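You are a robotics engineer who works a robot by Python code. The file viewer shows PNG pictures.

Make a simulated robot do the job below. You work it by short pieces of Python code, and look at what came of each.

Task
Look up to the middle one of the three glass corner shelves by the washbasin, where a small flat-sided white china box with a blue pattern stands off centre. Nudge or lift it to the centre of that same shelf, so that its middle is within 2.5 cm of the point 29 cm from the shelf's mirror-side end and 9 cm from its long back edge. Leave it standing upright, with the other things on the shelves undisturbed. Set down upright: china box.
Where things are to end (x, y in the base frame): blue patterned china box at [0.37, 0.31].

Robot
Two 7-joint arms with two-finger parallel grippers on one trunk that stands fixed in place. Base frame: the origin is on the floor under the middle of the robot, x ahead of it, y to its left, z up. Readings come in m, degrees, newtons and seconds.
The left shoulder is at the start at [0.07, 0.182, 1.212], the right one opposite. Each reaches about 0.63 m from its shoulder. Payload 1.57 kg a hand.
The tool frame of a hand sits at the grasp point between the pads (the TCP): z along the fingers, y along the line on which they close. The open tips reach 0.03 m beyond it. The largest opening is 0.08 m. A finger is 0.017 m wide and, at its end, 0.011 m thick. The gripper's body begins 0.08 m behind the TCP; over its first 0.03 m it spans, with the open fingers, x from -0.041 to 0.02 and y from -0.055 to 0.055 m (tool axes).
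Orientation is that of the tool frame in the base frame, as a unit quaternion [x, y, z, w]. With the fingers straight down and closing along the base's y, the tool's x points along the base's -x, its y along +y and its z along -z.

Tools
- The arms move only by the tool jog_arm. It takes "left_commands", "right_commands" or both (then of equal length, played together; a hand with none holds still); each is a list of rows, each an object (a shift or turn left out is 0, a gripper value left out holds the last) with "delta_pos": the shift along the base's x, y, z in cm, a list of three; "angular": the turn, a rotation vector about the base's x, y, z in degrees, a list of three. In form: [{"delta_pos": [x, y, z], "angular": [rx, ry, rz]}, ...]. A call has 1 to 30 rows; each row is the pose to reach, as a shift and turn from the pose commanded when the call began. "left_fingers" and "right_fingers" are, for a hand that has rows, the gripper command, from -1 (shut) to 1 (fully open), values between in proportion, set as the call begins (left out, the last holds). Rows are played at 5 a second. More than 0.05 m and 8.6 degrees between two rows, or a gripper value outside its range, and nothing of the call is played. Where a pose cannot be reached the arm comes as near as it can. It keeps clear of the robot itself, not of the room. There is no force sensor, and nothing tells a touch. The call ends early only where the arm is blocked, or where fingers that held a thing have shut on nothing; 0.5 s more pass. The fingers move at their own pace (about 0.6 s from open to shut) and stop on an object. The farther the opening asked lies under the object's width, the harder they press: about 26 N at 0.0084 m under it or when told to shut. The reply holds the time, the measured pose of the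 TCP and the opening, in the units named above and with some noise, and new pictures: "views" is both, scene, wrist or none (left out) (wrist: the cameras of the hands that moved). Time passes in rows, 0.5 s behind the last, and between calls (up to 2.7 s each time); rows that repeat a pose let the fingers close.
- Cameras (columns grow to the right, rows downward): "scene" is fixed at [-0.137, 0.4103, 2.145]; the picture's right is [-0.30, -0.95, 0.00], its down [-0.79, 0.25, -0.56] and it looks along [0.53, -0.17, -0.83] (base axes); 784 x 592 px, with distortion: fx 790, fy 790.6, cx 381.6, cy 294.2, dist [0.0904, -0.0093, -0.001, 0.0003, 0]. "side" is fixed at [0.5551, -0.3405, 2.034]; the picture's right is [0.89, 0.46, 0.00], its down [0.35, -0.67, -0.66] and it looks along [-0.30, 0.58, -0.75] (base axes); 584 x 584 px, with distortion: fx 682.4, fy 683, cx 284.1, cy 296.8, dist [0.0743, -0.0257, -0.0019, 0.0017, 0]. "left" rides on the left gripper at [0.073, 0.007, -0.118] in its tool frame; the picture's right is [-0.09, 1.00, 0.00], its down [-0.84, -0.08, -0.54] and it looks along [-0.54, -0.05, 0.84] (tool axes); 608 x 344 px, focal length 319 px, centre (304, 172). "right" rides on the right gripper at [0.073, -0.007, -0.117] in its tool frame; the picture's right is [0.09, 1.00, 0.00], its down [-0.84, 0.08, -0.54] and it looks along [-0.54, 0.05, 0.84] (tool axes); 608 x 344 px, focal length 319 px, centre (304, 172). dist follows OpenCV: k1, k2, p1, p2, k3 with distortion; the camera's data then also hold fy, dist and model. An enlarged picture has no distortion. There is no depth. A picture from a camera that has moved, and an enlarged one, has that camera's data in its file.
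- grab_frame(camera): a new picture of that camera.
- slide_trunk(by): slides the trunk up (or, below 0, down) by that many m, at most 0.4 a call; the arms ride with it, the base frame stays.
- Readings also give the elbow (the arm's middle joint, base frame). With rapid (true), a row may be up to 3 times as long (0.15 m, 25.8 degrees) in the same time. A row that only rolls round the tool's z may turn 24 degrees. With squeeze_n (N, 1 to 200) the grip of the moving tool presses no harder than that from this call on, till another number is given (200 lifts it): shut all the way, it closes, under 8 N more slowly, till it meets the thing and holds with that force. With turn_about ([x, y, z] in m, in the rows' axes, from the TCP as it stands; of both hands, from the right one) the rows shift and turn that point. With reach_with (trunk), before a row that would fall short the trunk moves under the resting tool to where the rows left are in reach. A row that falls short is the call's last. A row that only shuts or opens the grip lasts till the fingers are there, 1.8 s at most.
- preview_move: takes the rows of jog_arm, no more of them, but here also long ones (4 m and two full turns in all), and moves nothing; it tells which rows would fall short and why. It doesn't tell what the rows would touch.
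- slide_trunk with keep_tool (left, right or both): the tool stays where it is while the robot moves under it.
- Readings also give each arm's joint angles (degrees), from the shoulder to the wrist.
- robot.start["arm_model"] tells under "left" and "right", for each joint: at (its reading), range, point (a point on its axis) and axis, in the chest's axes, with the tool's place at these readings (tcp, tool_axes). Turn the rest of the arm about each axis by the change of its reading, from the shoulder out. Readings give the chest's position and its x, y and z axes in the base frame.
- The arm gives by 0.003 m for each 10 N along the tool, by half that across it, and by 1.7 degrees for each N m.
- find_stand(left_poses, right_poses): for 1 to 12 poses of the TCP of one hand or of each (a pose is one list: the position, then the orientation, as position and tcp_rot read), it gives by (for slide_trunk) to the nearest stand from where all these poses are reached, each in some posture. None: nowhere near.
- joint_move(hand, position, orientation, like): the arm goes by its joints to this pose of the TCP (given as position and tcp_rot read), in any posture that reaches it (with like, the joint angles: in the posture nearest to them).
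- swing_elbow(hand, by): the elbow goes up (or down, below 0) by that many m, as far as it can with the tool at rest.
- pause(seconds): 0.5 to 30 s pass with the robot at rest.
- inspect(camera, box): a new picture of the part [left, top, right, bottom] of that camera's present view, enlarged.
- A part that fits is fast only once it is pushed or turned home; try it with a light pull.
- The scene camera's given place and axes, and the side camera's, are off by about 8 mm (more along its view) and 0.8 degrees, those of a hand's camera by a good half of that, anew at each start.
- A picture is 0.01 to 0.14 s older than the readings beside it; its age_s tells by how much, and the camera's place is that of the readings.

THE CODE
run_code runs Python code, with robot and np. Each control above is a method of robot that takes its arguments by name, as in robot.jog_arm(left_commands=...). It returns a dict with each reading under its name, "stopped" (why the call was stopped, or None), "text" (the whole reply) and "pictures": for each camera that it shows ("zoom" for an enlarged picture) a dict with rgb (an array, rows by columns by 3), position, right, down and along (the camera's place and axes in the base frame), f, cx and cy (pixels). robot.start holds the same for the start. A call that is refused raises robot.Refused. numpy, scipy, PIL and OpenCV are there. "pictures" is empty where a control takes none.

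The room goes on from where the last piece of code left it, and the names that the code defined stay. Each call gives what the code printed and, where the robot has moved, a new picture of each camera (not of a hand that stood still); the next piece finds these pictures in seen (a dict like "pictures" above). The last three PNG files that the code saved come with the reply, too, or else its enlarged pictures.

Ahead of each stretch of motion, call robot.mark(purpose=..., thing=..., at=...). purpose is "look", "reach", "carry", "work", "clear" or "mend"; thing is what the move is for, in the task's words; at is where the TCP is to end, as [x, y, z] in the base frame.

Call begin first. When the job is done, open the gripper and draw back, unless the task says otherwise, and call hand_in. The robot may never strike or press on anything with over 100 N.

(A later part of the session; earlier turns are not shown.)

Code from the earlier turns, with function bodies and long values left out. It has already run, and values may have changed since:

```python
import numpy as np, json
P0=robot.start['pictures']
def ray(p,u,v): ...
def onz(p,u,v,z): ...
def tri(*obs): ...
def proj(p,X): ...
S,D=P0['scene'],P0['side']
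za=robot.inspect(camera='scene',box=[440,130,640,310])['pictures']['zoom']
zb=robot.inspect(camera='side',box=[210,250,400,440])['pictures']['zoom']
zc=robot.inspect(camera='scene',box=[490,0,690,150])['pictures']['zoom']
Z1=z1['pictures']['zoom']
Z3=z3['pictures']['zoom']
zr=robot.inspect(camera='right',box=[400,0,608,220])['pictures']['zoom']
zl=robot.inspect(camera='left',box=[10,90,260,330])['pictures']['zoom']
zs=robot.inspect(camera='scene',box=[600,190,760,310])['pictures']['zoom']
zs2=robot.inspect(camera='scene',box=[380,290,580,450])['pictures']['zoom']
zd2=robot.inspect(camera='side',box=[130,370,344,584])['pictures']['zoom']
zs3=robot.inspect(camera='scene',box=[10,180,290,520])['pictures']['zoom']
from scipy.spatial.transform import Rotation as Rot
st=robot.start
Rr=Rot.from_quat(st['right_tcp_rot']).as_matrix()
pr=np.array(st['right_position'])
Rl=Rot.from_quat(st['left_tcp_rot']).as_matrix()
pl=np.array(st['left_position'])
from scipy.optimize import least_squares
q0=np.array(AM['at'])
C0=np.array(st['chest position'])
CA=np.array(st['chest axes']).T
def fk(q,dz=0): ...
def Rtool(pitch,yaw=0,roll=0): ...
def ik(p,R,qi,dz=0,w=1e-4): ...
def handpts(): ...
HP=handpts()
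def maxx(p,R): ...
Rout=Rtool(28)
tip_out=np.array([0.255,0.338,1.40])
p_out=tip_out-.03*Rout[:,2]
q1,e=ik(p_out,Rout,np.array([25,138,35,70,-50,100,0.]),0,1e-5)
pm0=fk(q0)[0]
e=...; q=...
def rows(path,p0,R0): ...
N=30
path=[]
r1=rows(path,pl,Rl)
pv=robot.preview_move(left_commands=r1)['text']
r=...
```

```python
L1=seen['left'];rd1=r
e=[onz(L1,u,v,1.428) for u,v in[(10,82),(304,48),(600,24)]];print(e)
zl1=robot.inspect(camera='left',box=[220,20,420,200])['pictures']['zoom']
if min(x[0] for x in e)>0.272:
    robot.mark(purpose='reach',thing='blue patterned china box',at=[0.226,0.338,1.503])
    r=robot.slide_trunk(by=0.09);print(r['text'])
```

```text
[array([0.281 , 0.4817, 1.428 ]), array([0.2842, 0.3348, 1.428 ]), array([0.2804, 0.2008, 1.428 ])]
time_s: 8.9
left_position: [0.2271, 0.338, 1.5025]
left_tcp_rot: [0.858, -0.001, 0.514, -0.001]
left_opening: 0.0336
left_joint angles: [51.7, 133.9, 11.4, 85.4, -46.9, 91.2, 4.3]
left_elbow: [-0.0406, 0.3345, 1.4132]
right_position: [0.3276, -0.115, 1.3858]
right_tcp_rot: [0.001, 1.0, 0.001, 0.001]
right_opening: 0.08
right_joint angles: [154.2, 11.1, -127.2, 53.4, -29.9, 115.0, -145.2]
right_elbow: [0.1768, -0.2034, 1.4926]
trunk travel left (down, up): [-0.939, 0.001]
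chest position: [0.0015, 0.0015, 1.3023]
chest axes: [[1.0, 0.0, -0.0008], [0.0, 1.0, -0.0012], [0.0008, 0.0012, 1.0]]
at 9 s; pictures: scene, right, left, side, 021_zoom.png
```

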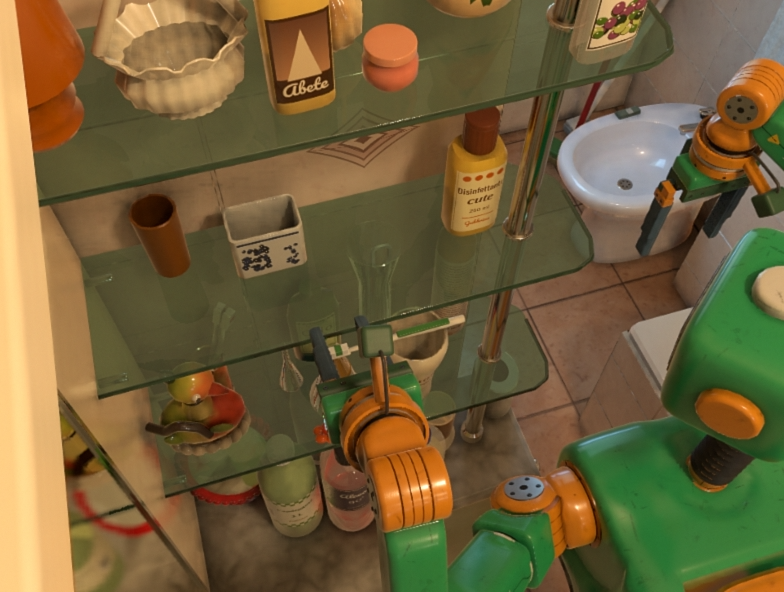

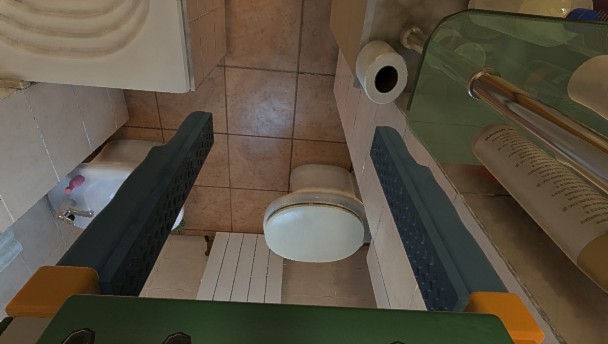

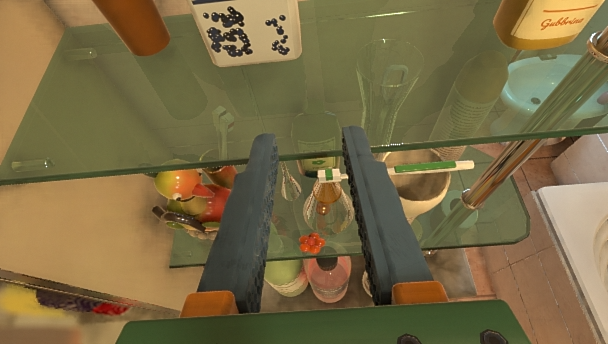

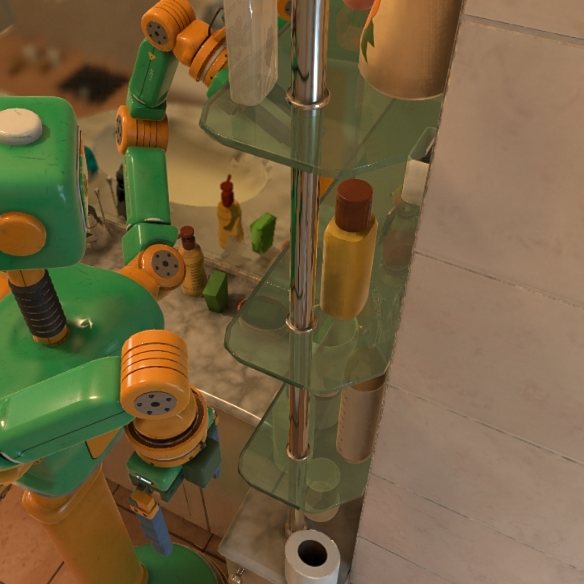

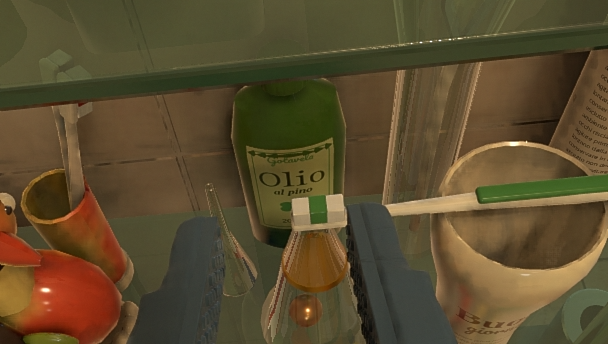

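```python
L2=seen['left'];rd2=r
zf=robot.inspect(camera='left',box=[235,110,385,195])['pictures']['zoom']
zb2=robot.inspect(camera='left',box=[170,0,330,90])['pictures']['zoom']
zsf=robot.inspect(camera='scene',box=[280,295,420,400])['pictures']['zoom']
R2=Rot.from_quat(r['left_tcp_rot']).as_matrix();p2=np.array(r['left_position']);o=r['left_opening']/2
for t in [(-0.0085,-o,0.03),(0.0085,-o,0.03),(-0.0085,o,0.03),(0.0085,o,0.03),(0.0085,-o,0.0),(0.0085,o,0.0)]:
    print(t,proj(zf,p2+R2@np.array(t)),proj(zsf,p2+R2@np.array(t)))
print({a:b for a,b in zf.items() if a!='rgb'})
```

```text
(-0.0085, -0.0168, 0.03) [156.4767 163.5722] [206.2107 297.4179]
(0.0085, -0.0168, 0.03) [136.9619  44.153 ] [188.5556 214.5211]
(-0.0085, 0.0168, 0.03) [412.3354 142.7825] [392.8951 247.7926]
(0.0085, 0.0168, 0.03) [407.4216  20.9416] [377.3607 164.9841]
(0.0085, -0.0168, 0.0) [110.7512 160.9012] [223.1212 300.8377]
(0.0085, 0.0168, 0.0) [431.9267 134.7267] [418.2741 248.9002]
{'position': array([0.1564, 0.3311, 1.622 ]), 'right': array([-0.0449, -0.9956, -0.0824]), 'down': array([-0.8729,  0.0792, -0.4816]), 'along': array([ 0.4859,  0.0503, -0.8726]), 'f': 1290.3, 'cx': 279.7, 'cy': 250.9, 'age_s': 0.054}
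at 9 s; pictures: 024_zoom.png, 025_zoom.png, 026_zoom.png
```

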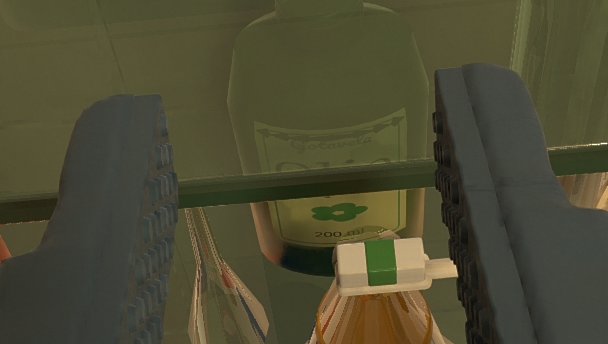

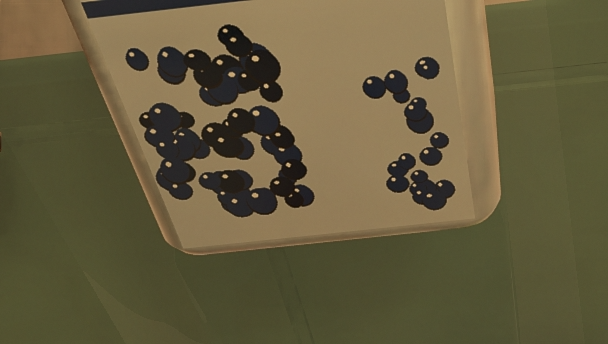

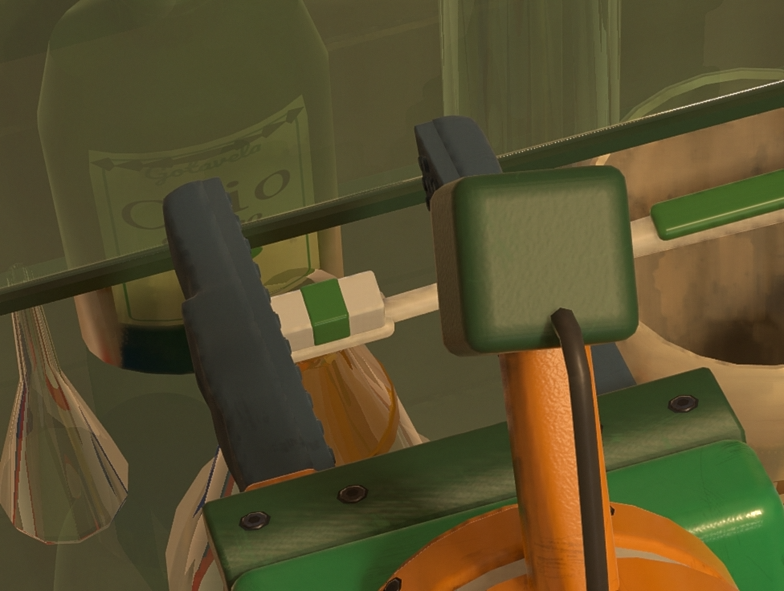

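```python
def toolof(rd,h='left'): return np.array(rd[h+'_position']),Rot.from_quat(rd[h+'_tcp_rot']).as_matrix()
# observations: name -> list of (camera, picture, u, v, sigma in metres at the point)
OB={
 'dotA':[('s',Z1,287,403),('l',zb2,137,59)],
 'dotB':[('s',Z1,541,365),('l',zb2,427,68)],
 'dotC':[('s',Z1,492,386),('l',zb2,374,87)],
 'dotD':[('s',Z1,548,411),('l',zb2,439,140)],
 'stripeL':[('s',Z1,252,384),('l',zb2,87,18)],
 'labBL':[('s',Z1,290,531),('l',zb2,183,248)],
 'brush':[('s',zsf,327,309),('l',zf,381,262),('l',zl1,318,209)],
 'collarLow':[('s',zs2,428,231),('d',zd2,459,222),('r',zr,491,180),('l',zl,198,207),('l',L1,496,172),('l',L2,470,199)],
 'collarMid':[('s',za,323,322),('d',zb,281,222)],
 'berry':[('s',S,327.5,431),('l',P0['left'],465,153),('l',L1,309,219),('l',L2,313,240)],
 'lowFL':[('s',zs3,321,549),('l',L1,138,252),('l',L2,169,266)],
}
LOOSE={'collarLow':.002,'collarMid':.001,'berry':.003,'lowFL':.002}
FO=[('l',zf,161,96,p2,R2,(1,-.0168)),('l',zf,435,69,p2,R2,(1,.0168)),('s',zsf,219,178,p2,R2,(1,-.0168)),('s',zsf,415,127,p2,R2,(1,.0168)),
    ('l',P0['left'],231,137,pl,Rl,(1,-.04)),('l',P0['left'],388,124,pl,Rl,(1,.04)),
    ('s',zs,392,394,pr,Rr,(-1,-.04)),('s',zs,420,437,pr,Rr,(1,-.04)),('s',zs,151,513,pr,Rr,(1,.04)),
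    ('s',zs2,272,502,pl,Rl,(1,-.04)),('s',zs2,256,464,pl,Rl,(-1,-.04)),
    ('r',P0['right'],212,113,pr,Rr,(1,-.04)),('r',P0['right'],376,127,pr,Rr,(1,.04))]
CI={'s':0,'d':1,'l':2,'r':3}
def corr(p,c):
    B=np.array([p['right'],p['down'],p['along']]).T
    Bn=B@Rot.from_rotvec(c[3:]).as_matrix()
    q=dict(p);q.update(position=p['position']+B@c[:3],right=Bn[:,0],down=Bn[:,1],along=Bn[:,2]);return q
def BA():
    names=list(OB);X0=np.array([tri(*[o[1:] for o in OB[n]])[0] for n in names])
    sig=np.array([[.005]*2+[.01]+[.009]*3]*2+[[.003]*2+[.005]+[.005]*3]*2)
    def res(p,X,u,v): return (proj(p,X)-[u,v])/p['f']*((X-p['position'])@p['along'])
    def f(x,show=False):
        c=x[:24].reshape(4,6);g=x[24:26];X=x[26:].reshape(-1,3);out=[(c/sig).ravel(),g/.0015]
        for n,Xi in zip(names,X):
            for k,p,u,v in OB[n]:
                e=res(corr(p,c[CI[k]]),Xi,u,v);out.append(e/LOOSE.get(n,.0008))
                if show and np.abs(e).max()>.001:print(n,k,e*1000)
        for k,p,u,v,tp,tR,(sx,y) in FO:
            e=res(corr(p,c[CI[k]]),tp+tR@np.array([sx*(.0085+g[0]),y,.03+g[1]]),u,v);out.append(e/.0008)
            if show and np.abs(e).max()>.001:print('finger',k,e*1000)
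        return np.concatenate(out)
    s=least_squares(f,np.r_[np.zeros(26),X0.ravel()],x_scale=.01);f(s.x,True)
    return s.x[:24].reshape(4,6),s.x[24:26],dict(zip(names,s.x[26:].reshape(-1,3)))
CC,g,XP=BA();print(CC,g)
for k,v in XP.items():print(k,v)
```

```text
collarLow s [-0.3336  1.547 ]
collarLow l [3.4586 3.8038]
collarLow l [1.4312 1.506 ]
collarLow l [1.3897 0.4423]
berry s [0.5323 1.4281]
berry l [-3.2546  8.4905]
berry l [-1.2196  5.0315]
berry l [-2.376  2.075]
finger l [ 0.3851 -2.608 ]
finger l [-0.9588 -2.1675]
finger s [ 1.0729 -0.888 ]
finger l [-0.4969  2.5265]
finger l [-0.3594  2.0001]
finger s [ 1.2164 -0.9023]
[[-0.0045  0.0005 -0.0123 -0.0092 -0.0008 -0.0016]
 [ 0.0007 -0.0004 -0.0007  0.0003 -0.0005  0.0019]
 [-0.0036 -0.0022 -0.0041 -0.0005  0.0034  0.0059]
 [ 0.005   0.0012  0.0033 -0.0005  0.0011 -0.0001]] [-0.001  -0.0004]
dotA [0.3756 0.4073 1.483 ]
dotB [0.3769 0.3519 1.4733]
dotC [0.3766 0.3632 1.4706]
dotD [0.377  0.3518 1.4563]
stripeL [0.3754 0.4135 1.4923]
labBL [0.3765 0.4134 1.4357]
brush [0.3336 0.3237 1.2988]
collarLow [0.3504 0.0984 1.1432]
collarMid [0.3503 0.0985 1.4374]
berry [0.3027 0.3552 1.1406]
lowFL [0.2804 0.5795 1.1407]
at 9 s; pictures: none, as the robot has not moved
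```

```python
for n,p in [('P0',P0['left']),('zl',zl),('L1',L1),('zl1',zl1),('L2',L2),('zf',zf),('zb2',zb2)]: print(n,p['position'],p['along'])
for i in range(4):
    gfr=robot.grab_frame(camera='left');print(gfr['pictures']['left']['position'],[k for k in gfr])
def fkread(rd):
    p,R,_,_=fk(np.array(rd['left_joint angles']));A=np.array(rd['chest axes']).T
    return A@CA.T@(p-C0)+rd['chest position']
print(fkread(st),fkread(rd1),fkread(rd2))
```

```text
P0 [0.175  0.2547 1.3372] [ 0.5387 -0.0502 -0.8409]
zl [0.175  0.2547 1.3372] [ 0.5387 -0.0502 -0.8409]
L1 [0.1583 0.3319 1.5325] [ 0.486   0.0505 -0.8726]
zl1 [0.1583 0.3319 1.5325] [ 0.486   0.0505 -0.8726]
L2 [0.1564 0.3311 1.622 ] [ 0.4859  0.0503 -0.8726]
zf [0.1564 0.3311 1.622 ] [ 0.4859  0.0503 -0.8726]
zb2 [0.1564 0.3311 1.622 ] [ 0.4859  0.0503 -0.8726]
[0.1564 0.3311 1.622 ] ['stopped', 'text', 'taken', 'pictures']
[0.1564 0.3311 1.622 ] ['stopped', 'text', 'taken', 'pictures']
[0.1564 0.3311 1.622 ] ['stopped', 'text', 'taken', 'pictures']
[0.1564 0.3311 1.622 ] ['stopped', 'text', 'taken', 'pictures']
[0.2481 0.2471 1.223 ] [0.2244 0.3364 1.4136] [0.2245 0.3371 1.5038]
at 9 s; pictures: none, as the robot has not moved
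```

```python
CAMT=np.array([0.073,0.007,-0.118])
pl_raw=pl.copy()
pl=np.array([0.2478,0.2472,1.2219]);p1=pl+(p_out-pl_raw);p2=p1+[0,0,.09]
for ps,tp,tR in [([P0['left'],zl],pl,Rl),([L1,zl1],p1,R2),([L2,zf,zb2],p2,R2)]:
    for p in ps: p['position']=tp+tR@CAMT
FO=[('l',zf,161,96,p2,R2,(1,-.0168)),('l',zf,435,69,p2,R2,(1,.0168)),('s',zsf,219,178,p2,R2,(1,-.0168)),('s',zsf,415,127,p2,R2,(1,.0168)),
    ('l',P0['left'],231,137,pl,Rl,(1,-.04)),('l',P0['left'],388,124,pl,Rl,(1,.04)),
    ('s',zs,392,394,pr,Rr,(-1,-.04)),('s',zs,420,437,pr,Rr,(1,-.04)),('s',zs,151,513,pr,Rr,(1,.04)),
    ('s',zs2,272,502,pl,Rl,(1,-.04)),('s',zs2,256,464,pl,Rl,(-1,-.04)),
    ('r',P0['right'],212,113,pr,Rr,(1,-.04)),('r',P0['right'],376,127,pr,Rr,(1,.04))]
CC,g,XP=BA();print(CC,g)
for k,v in XP.items():print(k,v)
Z1c=corr(Z1,CC[0]);Z3c=corr(Z3,CC[0])
def onx(p,u,v,x):
    o,d=ray(p,u,v);return o+d*(x-o[0])/d[0]
xf=XP['dotA'][0]
zt=onx(Z1c,247,362,xf)[2]+.001;zsh=onx(Z1c,290,534,xf)[2]-.001;print('rim',zt,'shelf',zsh)
print([onz(Z1c,u,v,zt) for u,v in [(247,358),(552,285),(200,187),(497,117),(182,215),(215,340),(528,135),(570,255)]])
print('inner',[onz(Z1c,u,v,zt) for u,v in [(390,318),(350,161),(209,275),(540,198)]])
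print('shelf',onz(Z3c,152,540,zsh),onz(Z3c,118,272,zsh),onz(Z3c,780,120,zsh),onz(corr(za,CC[0]),565,370,zsh))
print('shelf via hand',[onz(corr(L2,CC[2]),u,v,zsh) for u,v in[(66,27),(0,164),(180,15),(150,167)]])
```

```text
collarLow l [3.6951 2.3485]
collarLow l [1.2455 0.3352]
collarLow l [1.9652 0.9263]
berry s [1.2092 0.5743]
berry l [-3.3109  7.2036]
berry l [-2.0547  3.9615]
berry l [-2.4369  2.6087]
finger s [ 0.967  -1.2178]
[[-0.0014 -0.0003 -0.0155 -0.0103 -0.0037 -0.0044]
 [ 0.0004 -0.0006 -0.0003  0.0011 -0.0008  0.0014]
 [-0.0038 -0.0033 -0.0031 -0.0054  0.0033  0.0015]
 [ 0.0049  0.0019  0.0021 -0.0006  0.0016 -0.0002]] [-0.001  -0.0019]
dotA [0.3751 0.4072 1.4833]
dotB [0.3755 0.352  1.4747]
dotC [0.3754 0.3632 1.4718]
dotD [0.3754 0.3519 1.458 ]
stripeL [0.3751 0.4135 1.4925]
labBL [0.3761 0.4134 1.4359]
brush [0.3372 0.3229 1.2918]
collarLow [0.3499 0.0984 1.1451]
collarMid [0.3498 0.0982 1.4385]
berry [0.3015 0.3546 1.1415]
lowFL [0.2799 0.581  1.1355]
rim 1.501220278329702 shelf 1.435415092420857
[array([0.3753, 0.4131, 1.5012]), array([0.3754, 0.3471, 1.5012]), array([0.4241, 0.4137, 1.5012]), array([0.4245, 0.3475, 1.5012]), array([0.4176, 0.4189, 1.5012]), array([0.382 , 0.4186, 1.5012]), array([0.4175, 0.3422, 1.5012]), array([0.3822, 0.3415, 1.5012])]
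inner [array([0.3769, 0.382 , 1.5012]), array([0.4217, 0.381 , 1.5012]), array([0.3996, 0.4165, 1.5012]), array([0.3994, 0.3439, 1.5012])]
shelf [0.2791 0.5809 1.4354] [0.4562 0.5814 1.4354] [0.4538 0.1838 1.4354] [0.3078 0.0249 1.4354]
shelf via hand [array([0.4522, 0.5759, 1.4354]), array([0.2925, 0.5768, 1.4354]), array([0.452 , 0.4584, 1.4354]), array([0.2786, 0.456 , 1.4354])]
at 9 s; pictures: none, as the robot has not moved
```

```python
print('top shelf front edge, top/bottom',onx(Z3c,370,87,.279),onx(Z3c,370,99,.279))
print('top collar',tri((corr(zc,CC[0]),300,62),(corr(D,CC[1]),307,97)))
L2c=corr(L2,CC[2]);zsfc=corr(zsf,CC[0])
for d in(0,.01,.02,.03,.04): print(d,proj(zsfc,L2['position']-d*L2['along']),'seen (545,258)')
def tippose(tip,pit,yaw=0):
    R=Rtool(pit,yaw);return np.array(tip)-.03*R[:,2],R
cur=(p2.copy(),Rout.copy())
tip0=p2+.03*Rout[:,2];tip1=np.array([0.376,0.3435,1.518])
N=10;path=[]
for i in range(1,N+1):
    u=i/N;s=3*u*u-2*u**3;s=.3*u+.7*s
    t=tip0+(tip1-tip0)*s;t[2]=tip0[2]+(tip1[2]-tip0[2])*(1-(1-s)**1.6)
    path.append(tippose(t,28+4*s))
    print(t,'cam',path[-1][0]+path[-1][1]@CAMT)
r2=rows(path,*cur)
print(robot.preview_move(left_commands=rows(path+[tippose((0.395,0.3435,1.504),36),tippose((0.4125,0.3435,1.488),40),tippose((0.405,0.335,1.498),40),tippose((0.381,0.2675,1.498),40),tippose((0.381,0.2675,1.488),40),tippose((0.345,0.2675,1.519),33)],*cur))['text'])
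```

```text
top shelf front edge, top/bottom [0.279  0.4167 1.72  ] [0.279  0.4178 1.7138]
top collar (array([0.3495, 0.0995, 1.7246]), [np.float64(0.0011112809388688371), np.float64(0.0011112809388687086)])
0 [509.2487 237.0023] seen (545,258)
0.01 [522.1228 233.192 ] seen (545,258)
0.02 [535.4163 229.2577] seen (545,258)
0.03 [549.1498 225.1931] seen (545,258)
0.04 [563.3457 220.9916] seen (545,258)
[0.2592 0.3381 1.4911] cam [0.1633 0.3311 1.6254]
[0.2694 0.3386 1.4948] cam [0.1743 0.3316 1.6296]
[0.2827 0.3392 1.4992] cam [0.1886 0.3322 1.6348]
[0.2981 0.3399 1.5039] cam [0.2052 0.3329 1.6403]
[0.3145 0.3407 1.5084] cam [0.2229 0.3337 1.6456]
[0.331  0.3414 1.5121] cam [0.2406 0.3344 1.6502]
[0.3464 0.3421 1.515 ] cam [0.2572 0.3351 1.6539]
[0.3597 0.3427 1.5168] cam [0.2716 0.3357 1.6564]
[0.3699 0.3432 1.5178] cam [0.2826 0.3362 1.6578]
[0.376  0.3435 1.518 ] cam [0.2892 0.3365 1.6583]
max step [0.0172 0.5344]
max step [0.0716 7.    ]
every row is in reach
at 9 s; pictures: scene, side
```

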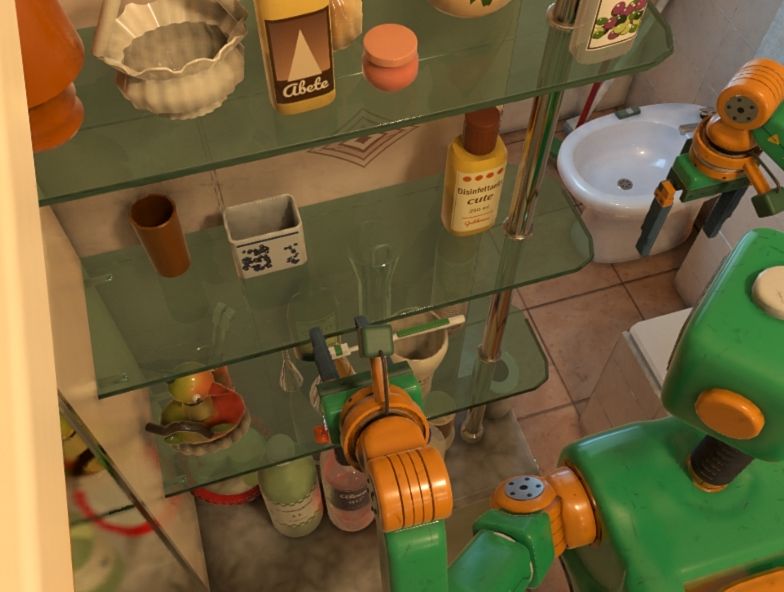

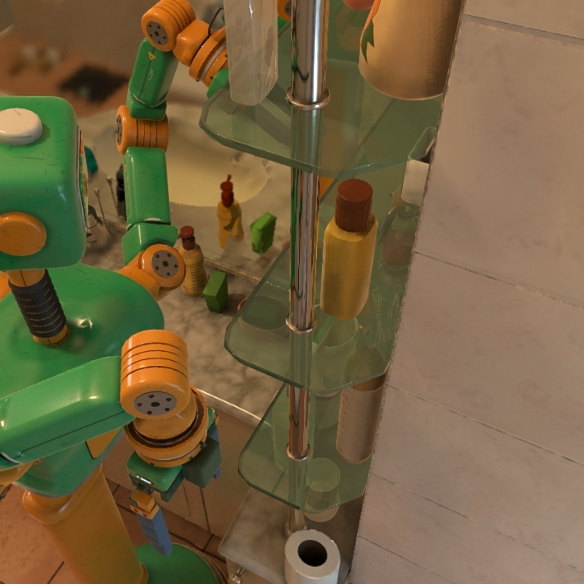

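```python
robot.mark(purpose='reach',thing='blue patterned china box',at=path[-1][0].tolist())
r=robot.jog_arm(left_commands=r2,views='both');print(r['text']);cur=path[-1];rd3=r;L3=r['pictures']['left']
R3=Rot.from_quat(r['left_tcp_rot']).as_matrix()
print('cmd',cur[0],'fk',fkread(r),'cam',L3['position']-R3@CAMT)
zb3=robot.inspect(camera='left',box=[110,60,410,230])['pictures']['zoom']
zs3b=robot.inspect(camera='scene',box=[205,175,365,295])['pictures']['zoom']
```

```text
time_s: 11.3
left_position: [0.3505, 0.3446, 1.5342]
left_tcp_rot: [0.875, -0.002, 0.485, 0.001]
left_opening: 0.0336
left_joint angles: [9.5, 140.6, 27.6, 55.2, -46.2, 84.5, -4.1]
left_elbow: [0.0586, 0.3146, 1.4775]
right_position: [0.3277, -0.1154, 1.3862]
right_tcp_rot: [0.001, 1.0, 0.001, 0.001]
right_opening: 0.08
right_joint angles: [154.5, 11.1, -127.1, 53.4, -29.8, 115.2, -145.2]
right_elbow: [0.177, -0.2072, 1.4946]
left joints allow a turn about the tool's z of: [170.0, -180.0]
trunk travel left (down, up): [-0.939, 0.001]
chest position: [0.0017, 0.0011, 1.3024]
chest axes: [[1.0, 0.0, -0.0017], [0.0, 1.0, -0.0011], [0.0017, 0.0011, 1.0]]
cmd [0.3506 0.3435 1.5339] fk [0.3477 0.3424 1.536 ] cam [0.3515 0.3443 1.5332]
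at 11 s; pictures: scene, left, side, 034_zoom.png, 035_zoom.png
```

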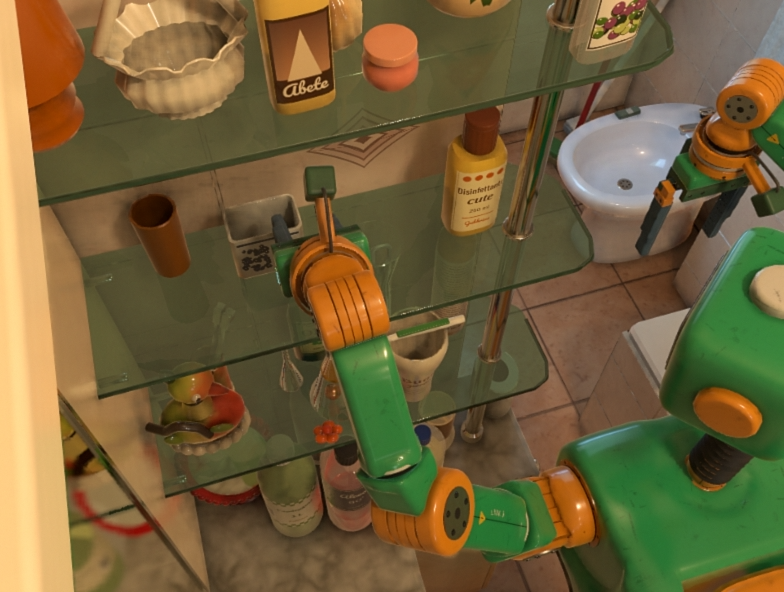

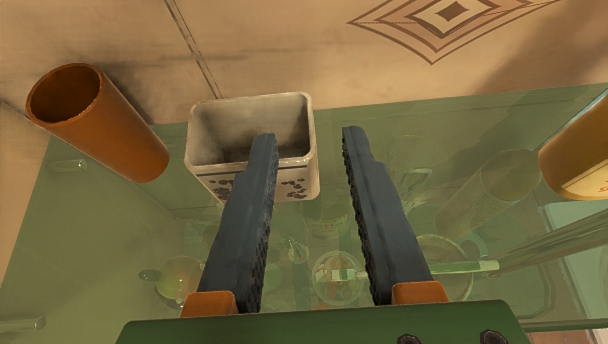

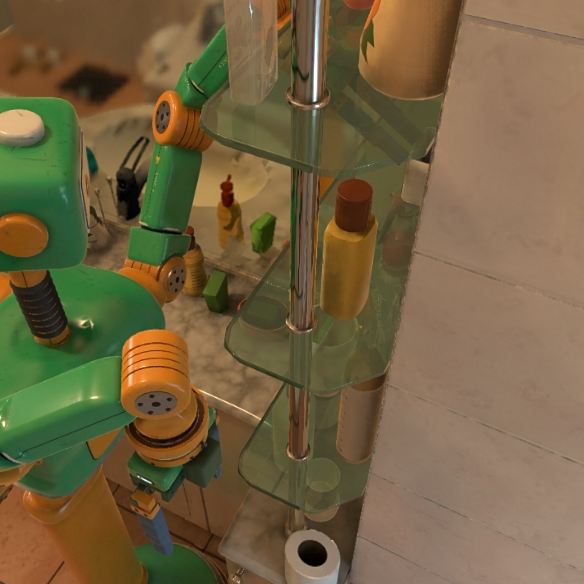

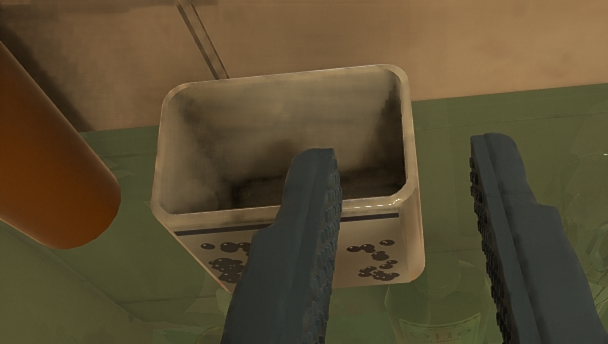

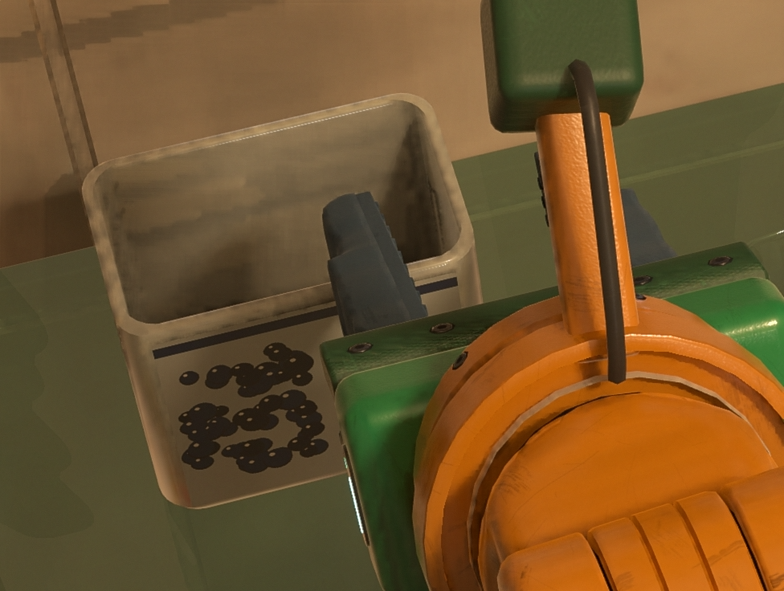

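```python
p3=np.array([0.3507,0.3440,1.5339])
for p in(L3,zb3):p['position']=p3+R3@CAMT
for n in('dotA','dotB','dotC','stripeL'):print(n,proj(corr(zb3,CC[2]),XP[n]))
OB['dotA'].append(('l',zb3,207.5,246));OB['dotB'].append(('l',zb3,387,242.5));OB['dotC'].append(('l',zb3,354,249));OB['stripeL'].append(('l',zb3,177,236.5))
FO.append(('s',zs3b,369,192,p3,R3,(1,-.0168)))
CC,g,XP=BA();print(CC,g)
for k,v in XP.items():print(k,v)
Z1c=corr(Z1,CC[0]);Hc=corr(zb3,CC[2]);xf=XP['dotA'][0]
zt=onx(Z1c,247,362,xf)[2]+.001;zsh=onx(Z1c,290,534,xf)[2]-.001;print('rim',zt,'shelf',zsh)
print('scene inner',[onz(Z1c,u,v,zt) for u,v in [(390,318),(350,161),(209,275),(540,198)]])
print('hand inner',[onz(Hc,u,v,zt) for u,v in [(240,209),(290,76),(165,150),(403,135)]])
print('hand outer',[onz(Hc,u,v,zt) for u,v in [(190,82),(385,64),(410,90),(418,185),(162,105),(151,200)]])
```

```text
dotA [210.7854 239.3557]
dotB [389.3104 234.8779]
dotC [355.7499 241.6583]
stripeL [180.1513 228.8386]
collarLow l [3.7134 2.4722]
collarLow l [1.2469 0.7611]
collarLow l [1.9836 1.3649]
berry l [-3.4864  7.7998]
berry l [-1.9394  4.1626]
berry l [-2.3612  2.8933]
finger s [-1.1897 -0.2686]
finger s [ 1.052  -1.3337]
finger s [-1.1325  0.3761]
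[[-0.0019  0.0004 -0.0134 -0.0099 -0.0028 -0.0044]
 [ 0.0002 -0.0005 -0.0002  0.001  -0.0007  0.0011]
 [-0.0036 -0.0034 -0.0042 -0.0049  0.0026 -0.0007]
 [ 0.005   0.0018  0.0021 -0.0008  0.0015  0.0001]] [-0.0009 -0.0018]
dotA [0.3716 0.4068 1.4864]
dotB [0.3716 0.3521 1.4784]
dotC [0.3715 0.3631 1.4754]
dotD [0.3725 0.3518 1.461 ]
stripeL [0.3715 0.4129 1.4955]
labBL [0.3735 0.4129 1.4387]
brush [0.3359 0.3228 1.2944]
collarLow [0.3501 0.0981 1.1456]
collarMid [0.3496 0.0983 1.4382]
berry [0.301  0.3543 1.1427]
lowFL [0.2784 0.5793 1.1391]
rim 1.5046609494287386 shelf 1.439403924818755
scene inner [array([0.3734, 0.3818, 1.5047]), array([0.4179, 0.3808, 1.5047]), array([0.396 , 0.416 , 1.5047]), array([0.3958, 0.3439, 1.5047])]
hand inner [array([0.3738, 0.3918, 1.5047]), array([0.4186, 0.3782, 1.5047]), array([0.3955, 0.4155, 1.5047]), array([0.3935, 0.3445, 1.5047])]
hand outer [array([0.4198, 0.4099, 1.5047]), array([0.4198, 0.3486, 1.5047]), array([0.4092, 0.3415, 1.5047]), array([0.3767, 0.3413, 1.5047]), array([0.412 , 0.4181, 1.5047]), array([0.379 , 0.418 , 1.5047])]
at 11 s; pictures: none, as the robot has not moved
```

```python
N=7;path=[]
for i in range(1,N+1):
    u=i/N;s=.3*u+.7*(3*u*u-2*u**3)
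    x=.376+(.408-.376)*s;pit=32+9*s
    path.append(tippose((x,.3435-.001*s,1.5194-(x-.374)*np.tan(np.radians(pit))),pit))
r3=rows(path,*cur)
pv=robot.preview_move(left_commands=r3)['text'];print(pv,path[-1][0])
if 'every row' in pv:
    robot.mark(purpose='reach',thing='blue patterned china box',at=path[-1][0].tolist())
    r=robot.jog_arm(left_commands=r3,views='both');print(r['text']);cur=path[-1];rd4=r
    zb4=robot.inspect(camera='left',box=[110,60,410,230])['pictures']['zoom']
    zs4=robot.inspect(camera='scene',box=[205,175,365,295])['pictures']['zoom']
```

```text
max step [0.0081 1.7265]
every row is in reach [0.3854 0.3425 1.5095]
time_s: 13.3
left_position: [0.3868, 0.342, 1.5116]
left_tcp_rot: [0.91, -0.001, 0.414, 0.002]
left_opening: 0.0336
left_joint angles: [-7.9, 145.7, 34.9, 37.7, -46.8, 92.5, -9.1]
left_elbow: [0.112, 0.2959, 1.485]
right_position: [0.3279, -0.1154, 1.3863]
right_tcp_rot: [0.001, 1.0, 0.001, 0.001]
right_opening: 0.08
right_joint angles: [154.6, 11.2, -127.1, 53.7, -29.8, 115.1, -145.1]
right_elbow: [0.177, -0.2072, 1.4946]
left joints allow a turn about the tool's z of: [160.0, -180.0]
trunk travel left (down, up): [-0.939, 0.001]
chest position: [0.0021, 0.0011, 1.3027]
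chest axes: [[1.0, 0.0, -0.002], [0.0, 1.0, -0.0011], [0.002, 0.0011, 1.0]]
at 13 s; pictures: scene, left, side, 039_zoom.png, 040_zoom.png
```

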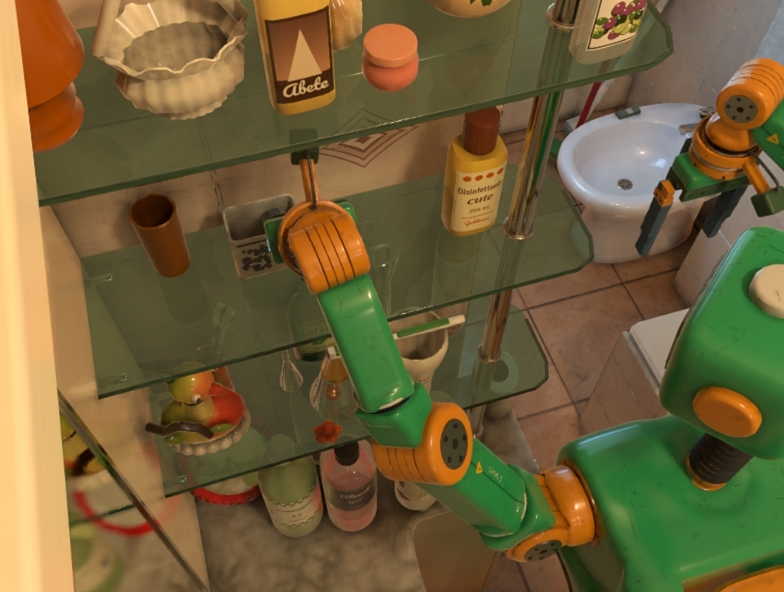

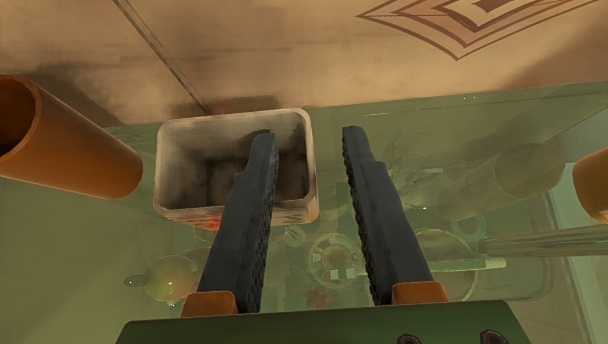

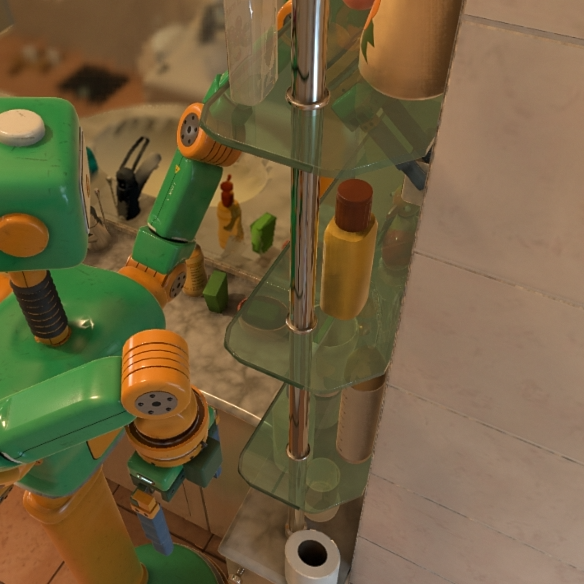

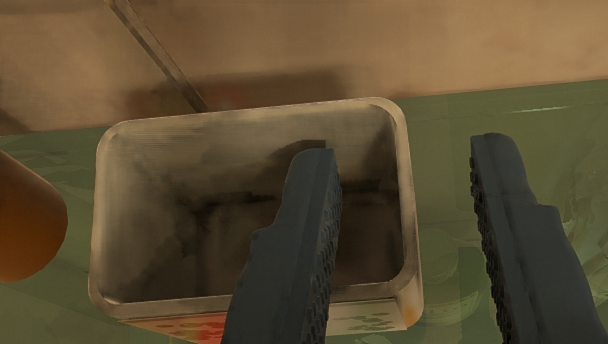

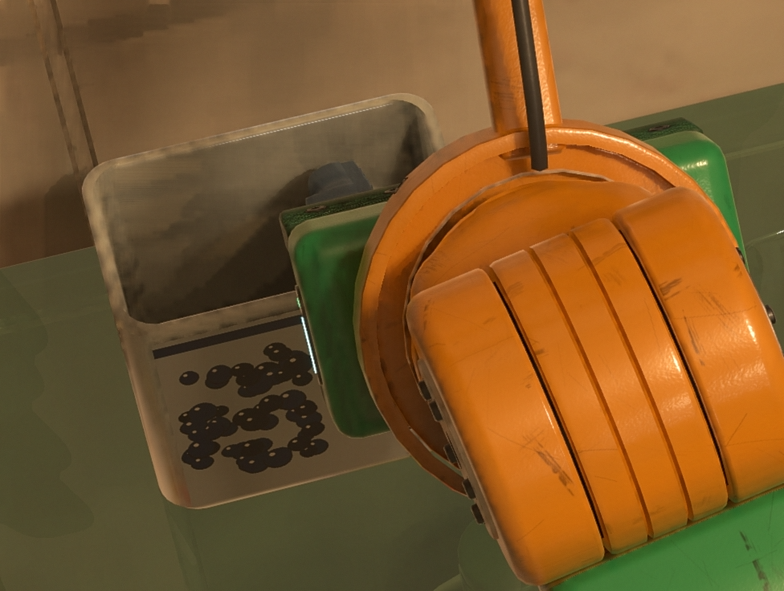

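```python
robot.mark(purpose='reach',thing='blue patterned china box',at=cur[0].tolist())
r=robot.jog_arm(left_commands=[{'delta_pos':[0,0,0]}],left_fingers=-1,views='both');print(r['text']);rd5=r
zb5=robot.inspect(camera='left',box=[110,60,410,230])['pictures']['zoom']
zs5=robot.inspect(camera='scene',box=[205,175,365,295])['pictures']['zoom']
```

```text
time_s: 13.8
left_position: [0.3866, 0.3421, 1.5114]
left_tcp_rot: [0.91, -0.001, 0.414, 0.002]
left_opening: 0.0023
left_joint angles: [-8.0, 145.7, 34.8, 37.8, -46.8, 92.4, -9.1]
left_elbow: [0.112, 0.2959, 1.485]
right_position: [0.3277, -0.1154, 1.3863]
right_tcp_rot: [0.001, 1.0, 0.001, 0.001]
right_opening: 0.08
right_joint angles: [154.5, 11.2, -127.1, 53.6, -29.8, 115.1, -145.2]
right_elbow: [0.177, -0.2072, 1.4946]
left joints allow a turn about the tool's z of: [160.0, -180.0]
trunk travel left (down, up): [-0.939, 0.001]
chest position: [0.0018, 0.0011, 1.3027]
chest axes: [[1.0, 0.0, -0.0017], [0.0, 1.0, -0.0011], [0.0017, 0.0011, 1.0]]
at 14 s; pictures: scene, left, side, 043_zoom.png, 044_zoom.png
```

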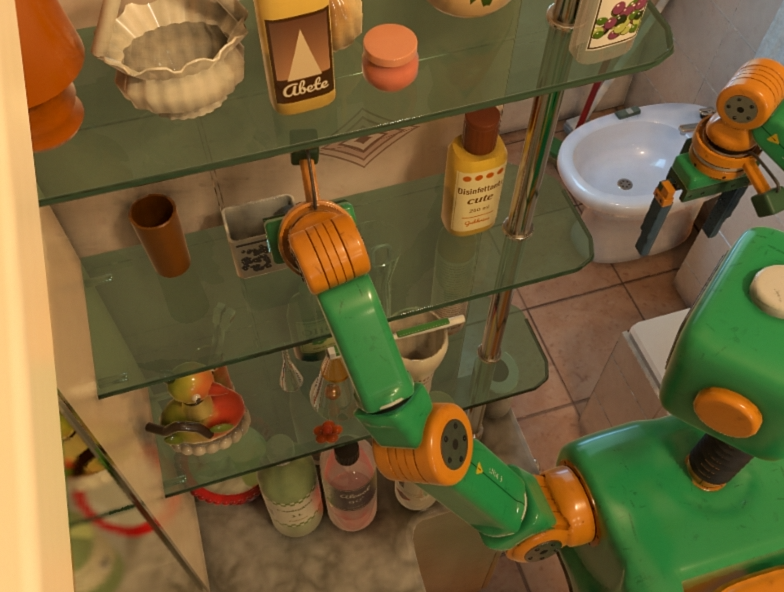

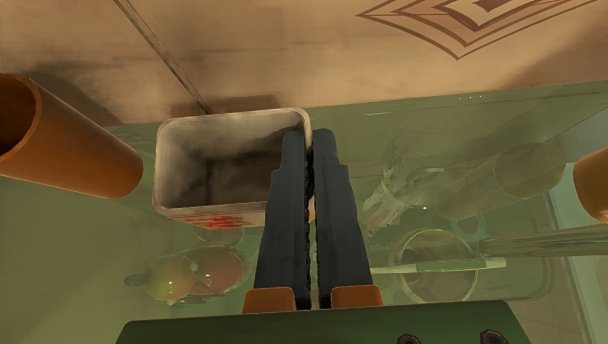

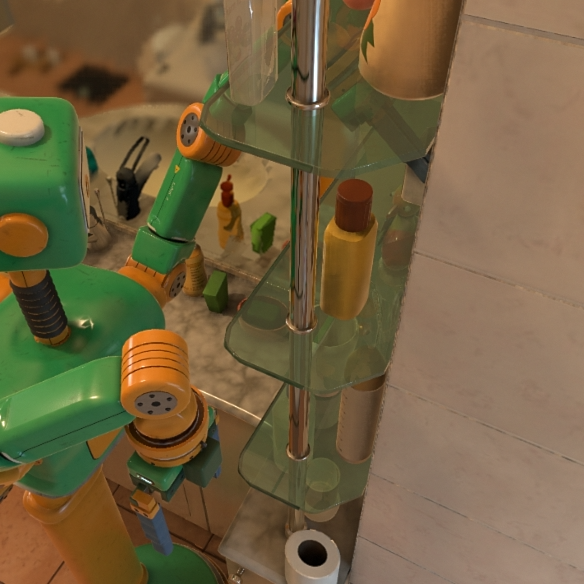

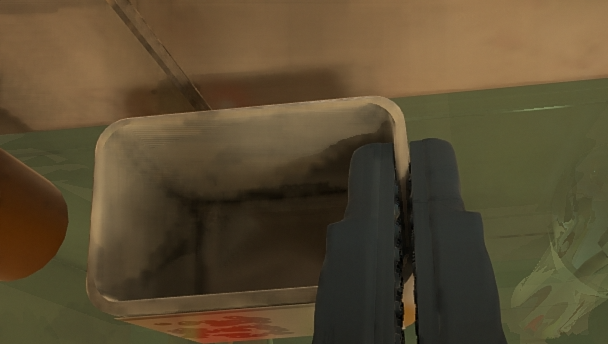

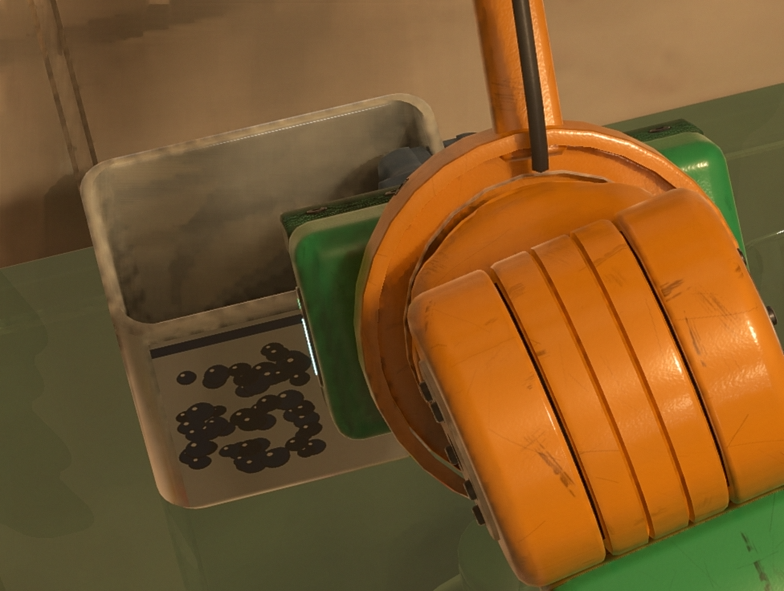

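```python
N=14;path=[];d=np.array([-0.028,-0.076,0])
sm=lambda u:(lambda v:3*v*v-2*v**3)(np.clip(u,0,1))
for i in range(1,N+1):
    u=i/N
    h=0.009*sm(u/0.28)*(1-sm((u-0.66)/0.34))
    path.append((cur[0]+d*sm((u-0.07)/0.79)+[0,0,h-0.0005*sm((u-.7)/.3)],cur[1]))
r4=rows(path,*cur)
pv=robot.preview_move(left_commands=r4)['text'];print(pv,path[-1][0])
if 'every row' in pv:
    robot.mark(purpose='carry',thing='blue patterned china box',at=path[-1][0].tolist())
    r=robot.jog_arm(left_commands=r4,views='both');print(r['text']);cur=path[-1];rd6=r
    zb6=robot.inspect(camera='left',box=[110,60,410,230])['pictures']['zoom']
    zs6=robot.inspect(camera='scene',box=[275,175,435,295])['pictures']['zoom']
```

```text
max step [0.011 0.   ]
every row is in reach [0.3574 0.2665 1.509 ]
time_s: 16.8
left_position: [0.3575, 0.2679, 1.5171]
left_tcp_rot: [0.904, -0.002, 0.428, -0.004]
left_opening: 0.0029
left_joint angles: [2.1, 143.0, 46.2, 65.0, -55.1, 90.8, 15.1]
left_elbow: [0.0782, 0.2989, 1.4873]
right_position: [0.3275, -0.1164, 1.3858]
right_tcp_rot: [0.001, 1.0, 0.001, 0.001]
right_opening: 0.08
right_joint angles: [154.4, 11.2, -127.2, 53.6, -29.9, 115.0, -145.2]
right_elbow: [0.177, -0.2072, 1.4946]
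left joints allow a turn about the tool's z of: [190.0, -160.0]
trunk travel left (down, up): [-0.939, 0.001]
chest position: [0.0003, 0.0023, 1.3009]
chest axes: [[1.0, 0.0001, -0.0007], [-0.0001, 1.0, -0.001], [0.0007, 0.001, 1.0]]
at 17 s; pictures: scene, left, side, 048_zoom.png, 049_zoom.png
```

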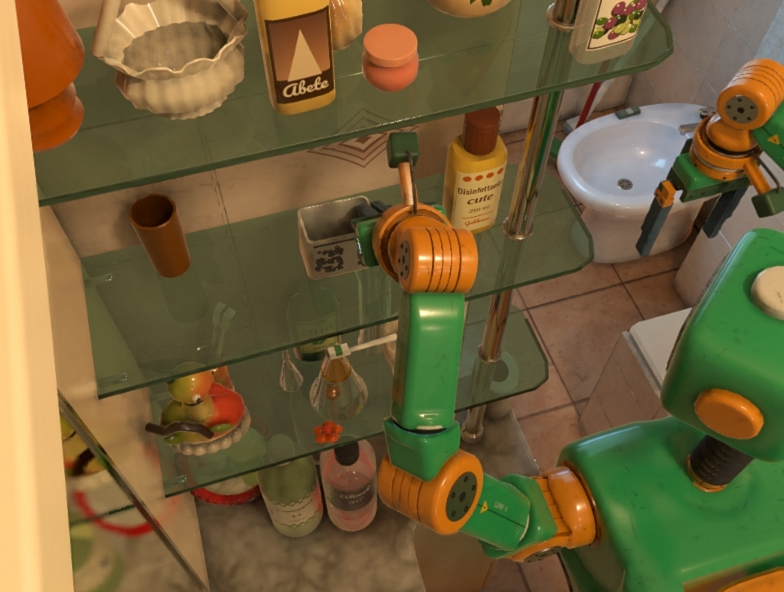

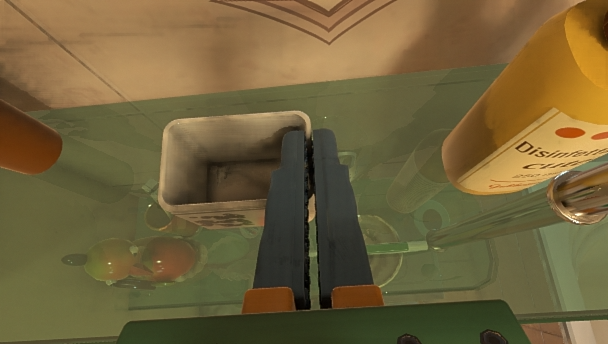

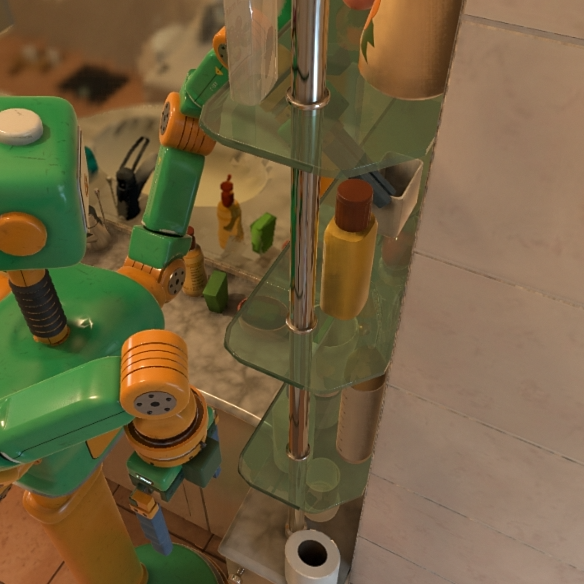

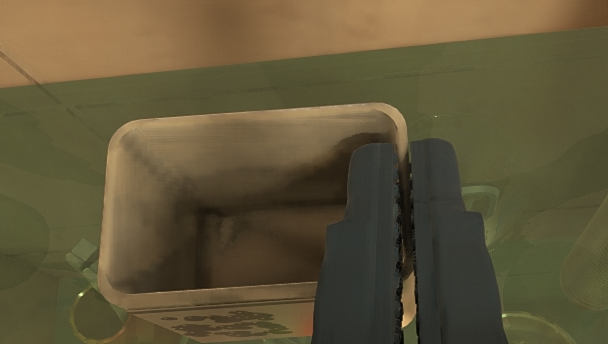

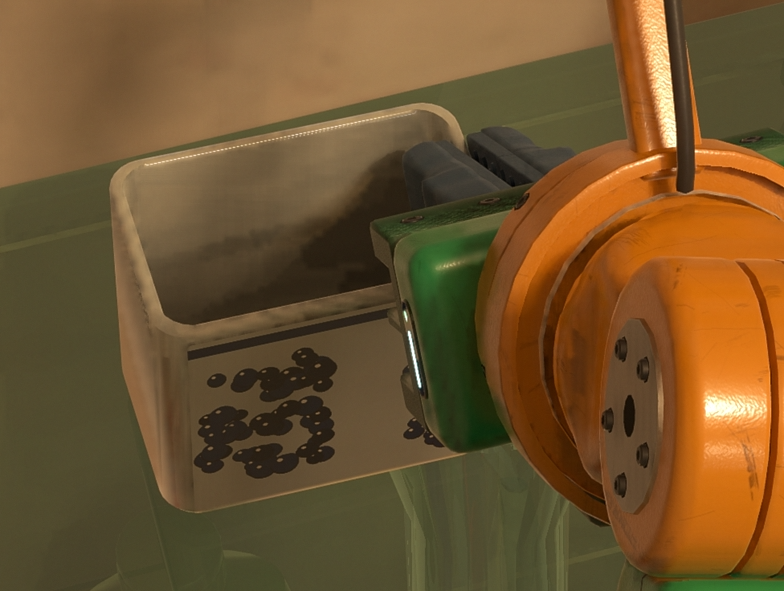

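```python
print('before',onz(corr(zs5,CC[0]),190,508,zsh),onz(corr(zs5,CC[0]),405,458,zsh))
c6=corr(zs6,CC[0]);a=onz(c6,197,512,zsh);print('now',a,onx(c6,450,457,a[0]),onx(c6,189,360,a[0]-.001),XP['stripeL'])
```

```text
before [0.3727 0.4135 1.4394] [0.3719 0.3643 1.4394]
now [0.3484 0.3391 1.4394] [0.3484 0.28   1.4362] [0.3474 0.337  1.4967] [0.3715 0.4129 1.4955]
at 17 s; pictures: none, as the robot has not moved
```

```python
from scipy.interpolate import PchipInterpolator
t0=cur[0]+.03*cur[1][:,2]
K=np.array([[*t0,41],[0.364,0.2665,1.507,36.5],[0.346,0.2665,1.520,32],[0.31,0.275,1.519,30],[0.25,0.30,1.505,28]])
K[0,2]+=0.002
L=np.r_[0,np.cumsum(np.linalg.norm(np.diff(K[:,:3],axis=0),axis=1))];f=PchipInterpolator(L/L[-1],K)
N=13;path=[tippose(K[0,:3],41)]
for i in range(1,N+1):
    u=i/N;k=f(.25*u+.75*sm(u));path.append(tippose(k[:3],k[3]))
pv=robot.preview_move(left_commands=rows(path,*cur))['text'];print(pv)
if 'every row' in pv:
    robot.mark(purpose='clear',thing='blue patterned china box',at=path[-1][0].tolist())
    r=robot.jog_arm(left_commands=rows(path[:1],*cur),left_fingers=-0.15);cur=path[0];print(r['left_opening'],r['left_position'],r['stopped'])
    if r['left_opening']>0.02:
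        r=robot.jog_arm(left_commands=rows(path[1:],*cur),views='both');cur=path[-1];print(r['text'])
    zs7=robot.inspect(camera='scene',box=[265,175,425,295])['pictures']['zoom']
```

```text
max step [0.0163 2.9778]
every row is in reach
max step [0.002 0.   ]
0.0339 [0.3559, 0.2668, 1.5119] None
max step [0.0163 2.9778]
time_s: 20.6
left_position: [0.2238, 0.3013, 1.5196]
left_tcp_rot: [0.857, 0.0, 0.516, 0.002]
left_opening: 0.0339
left_joint angles: [34.6, 124.8, 46.6, 85.8, -59.4, 104.3, 21.5]
left_elbow: [0.0037, 0.3517, 1.4269]
right_position: [0.3279, -0.1159, 1.3859]
right_tcp_rot: [0.001, 1.0, 0.001, 0.001]
right_opening: 0.08
right_joint angles: [154.3, 11.2, -127.2, 53.6, -29.9, 115.0, -145.2]
right_elbow: [0.1769, -0.2073, 1.4953]
left joints allow a turn about the tool's z of: [190.0, -160.0]
trunk travel left (down, up): [-0.939, 0.001]
chest position: [0.0003, 0.0024, 1.3013]
chest axes: [[1.0, 0.0, -0.0008], [0.0, 1.0, -0.0012], [0.0008, 0.0012, 1.0]]
at 21 s; pictures: scene, left, side, 054_zoom.png
```

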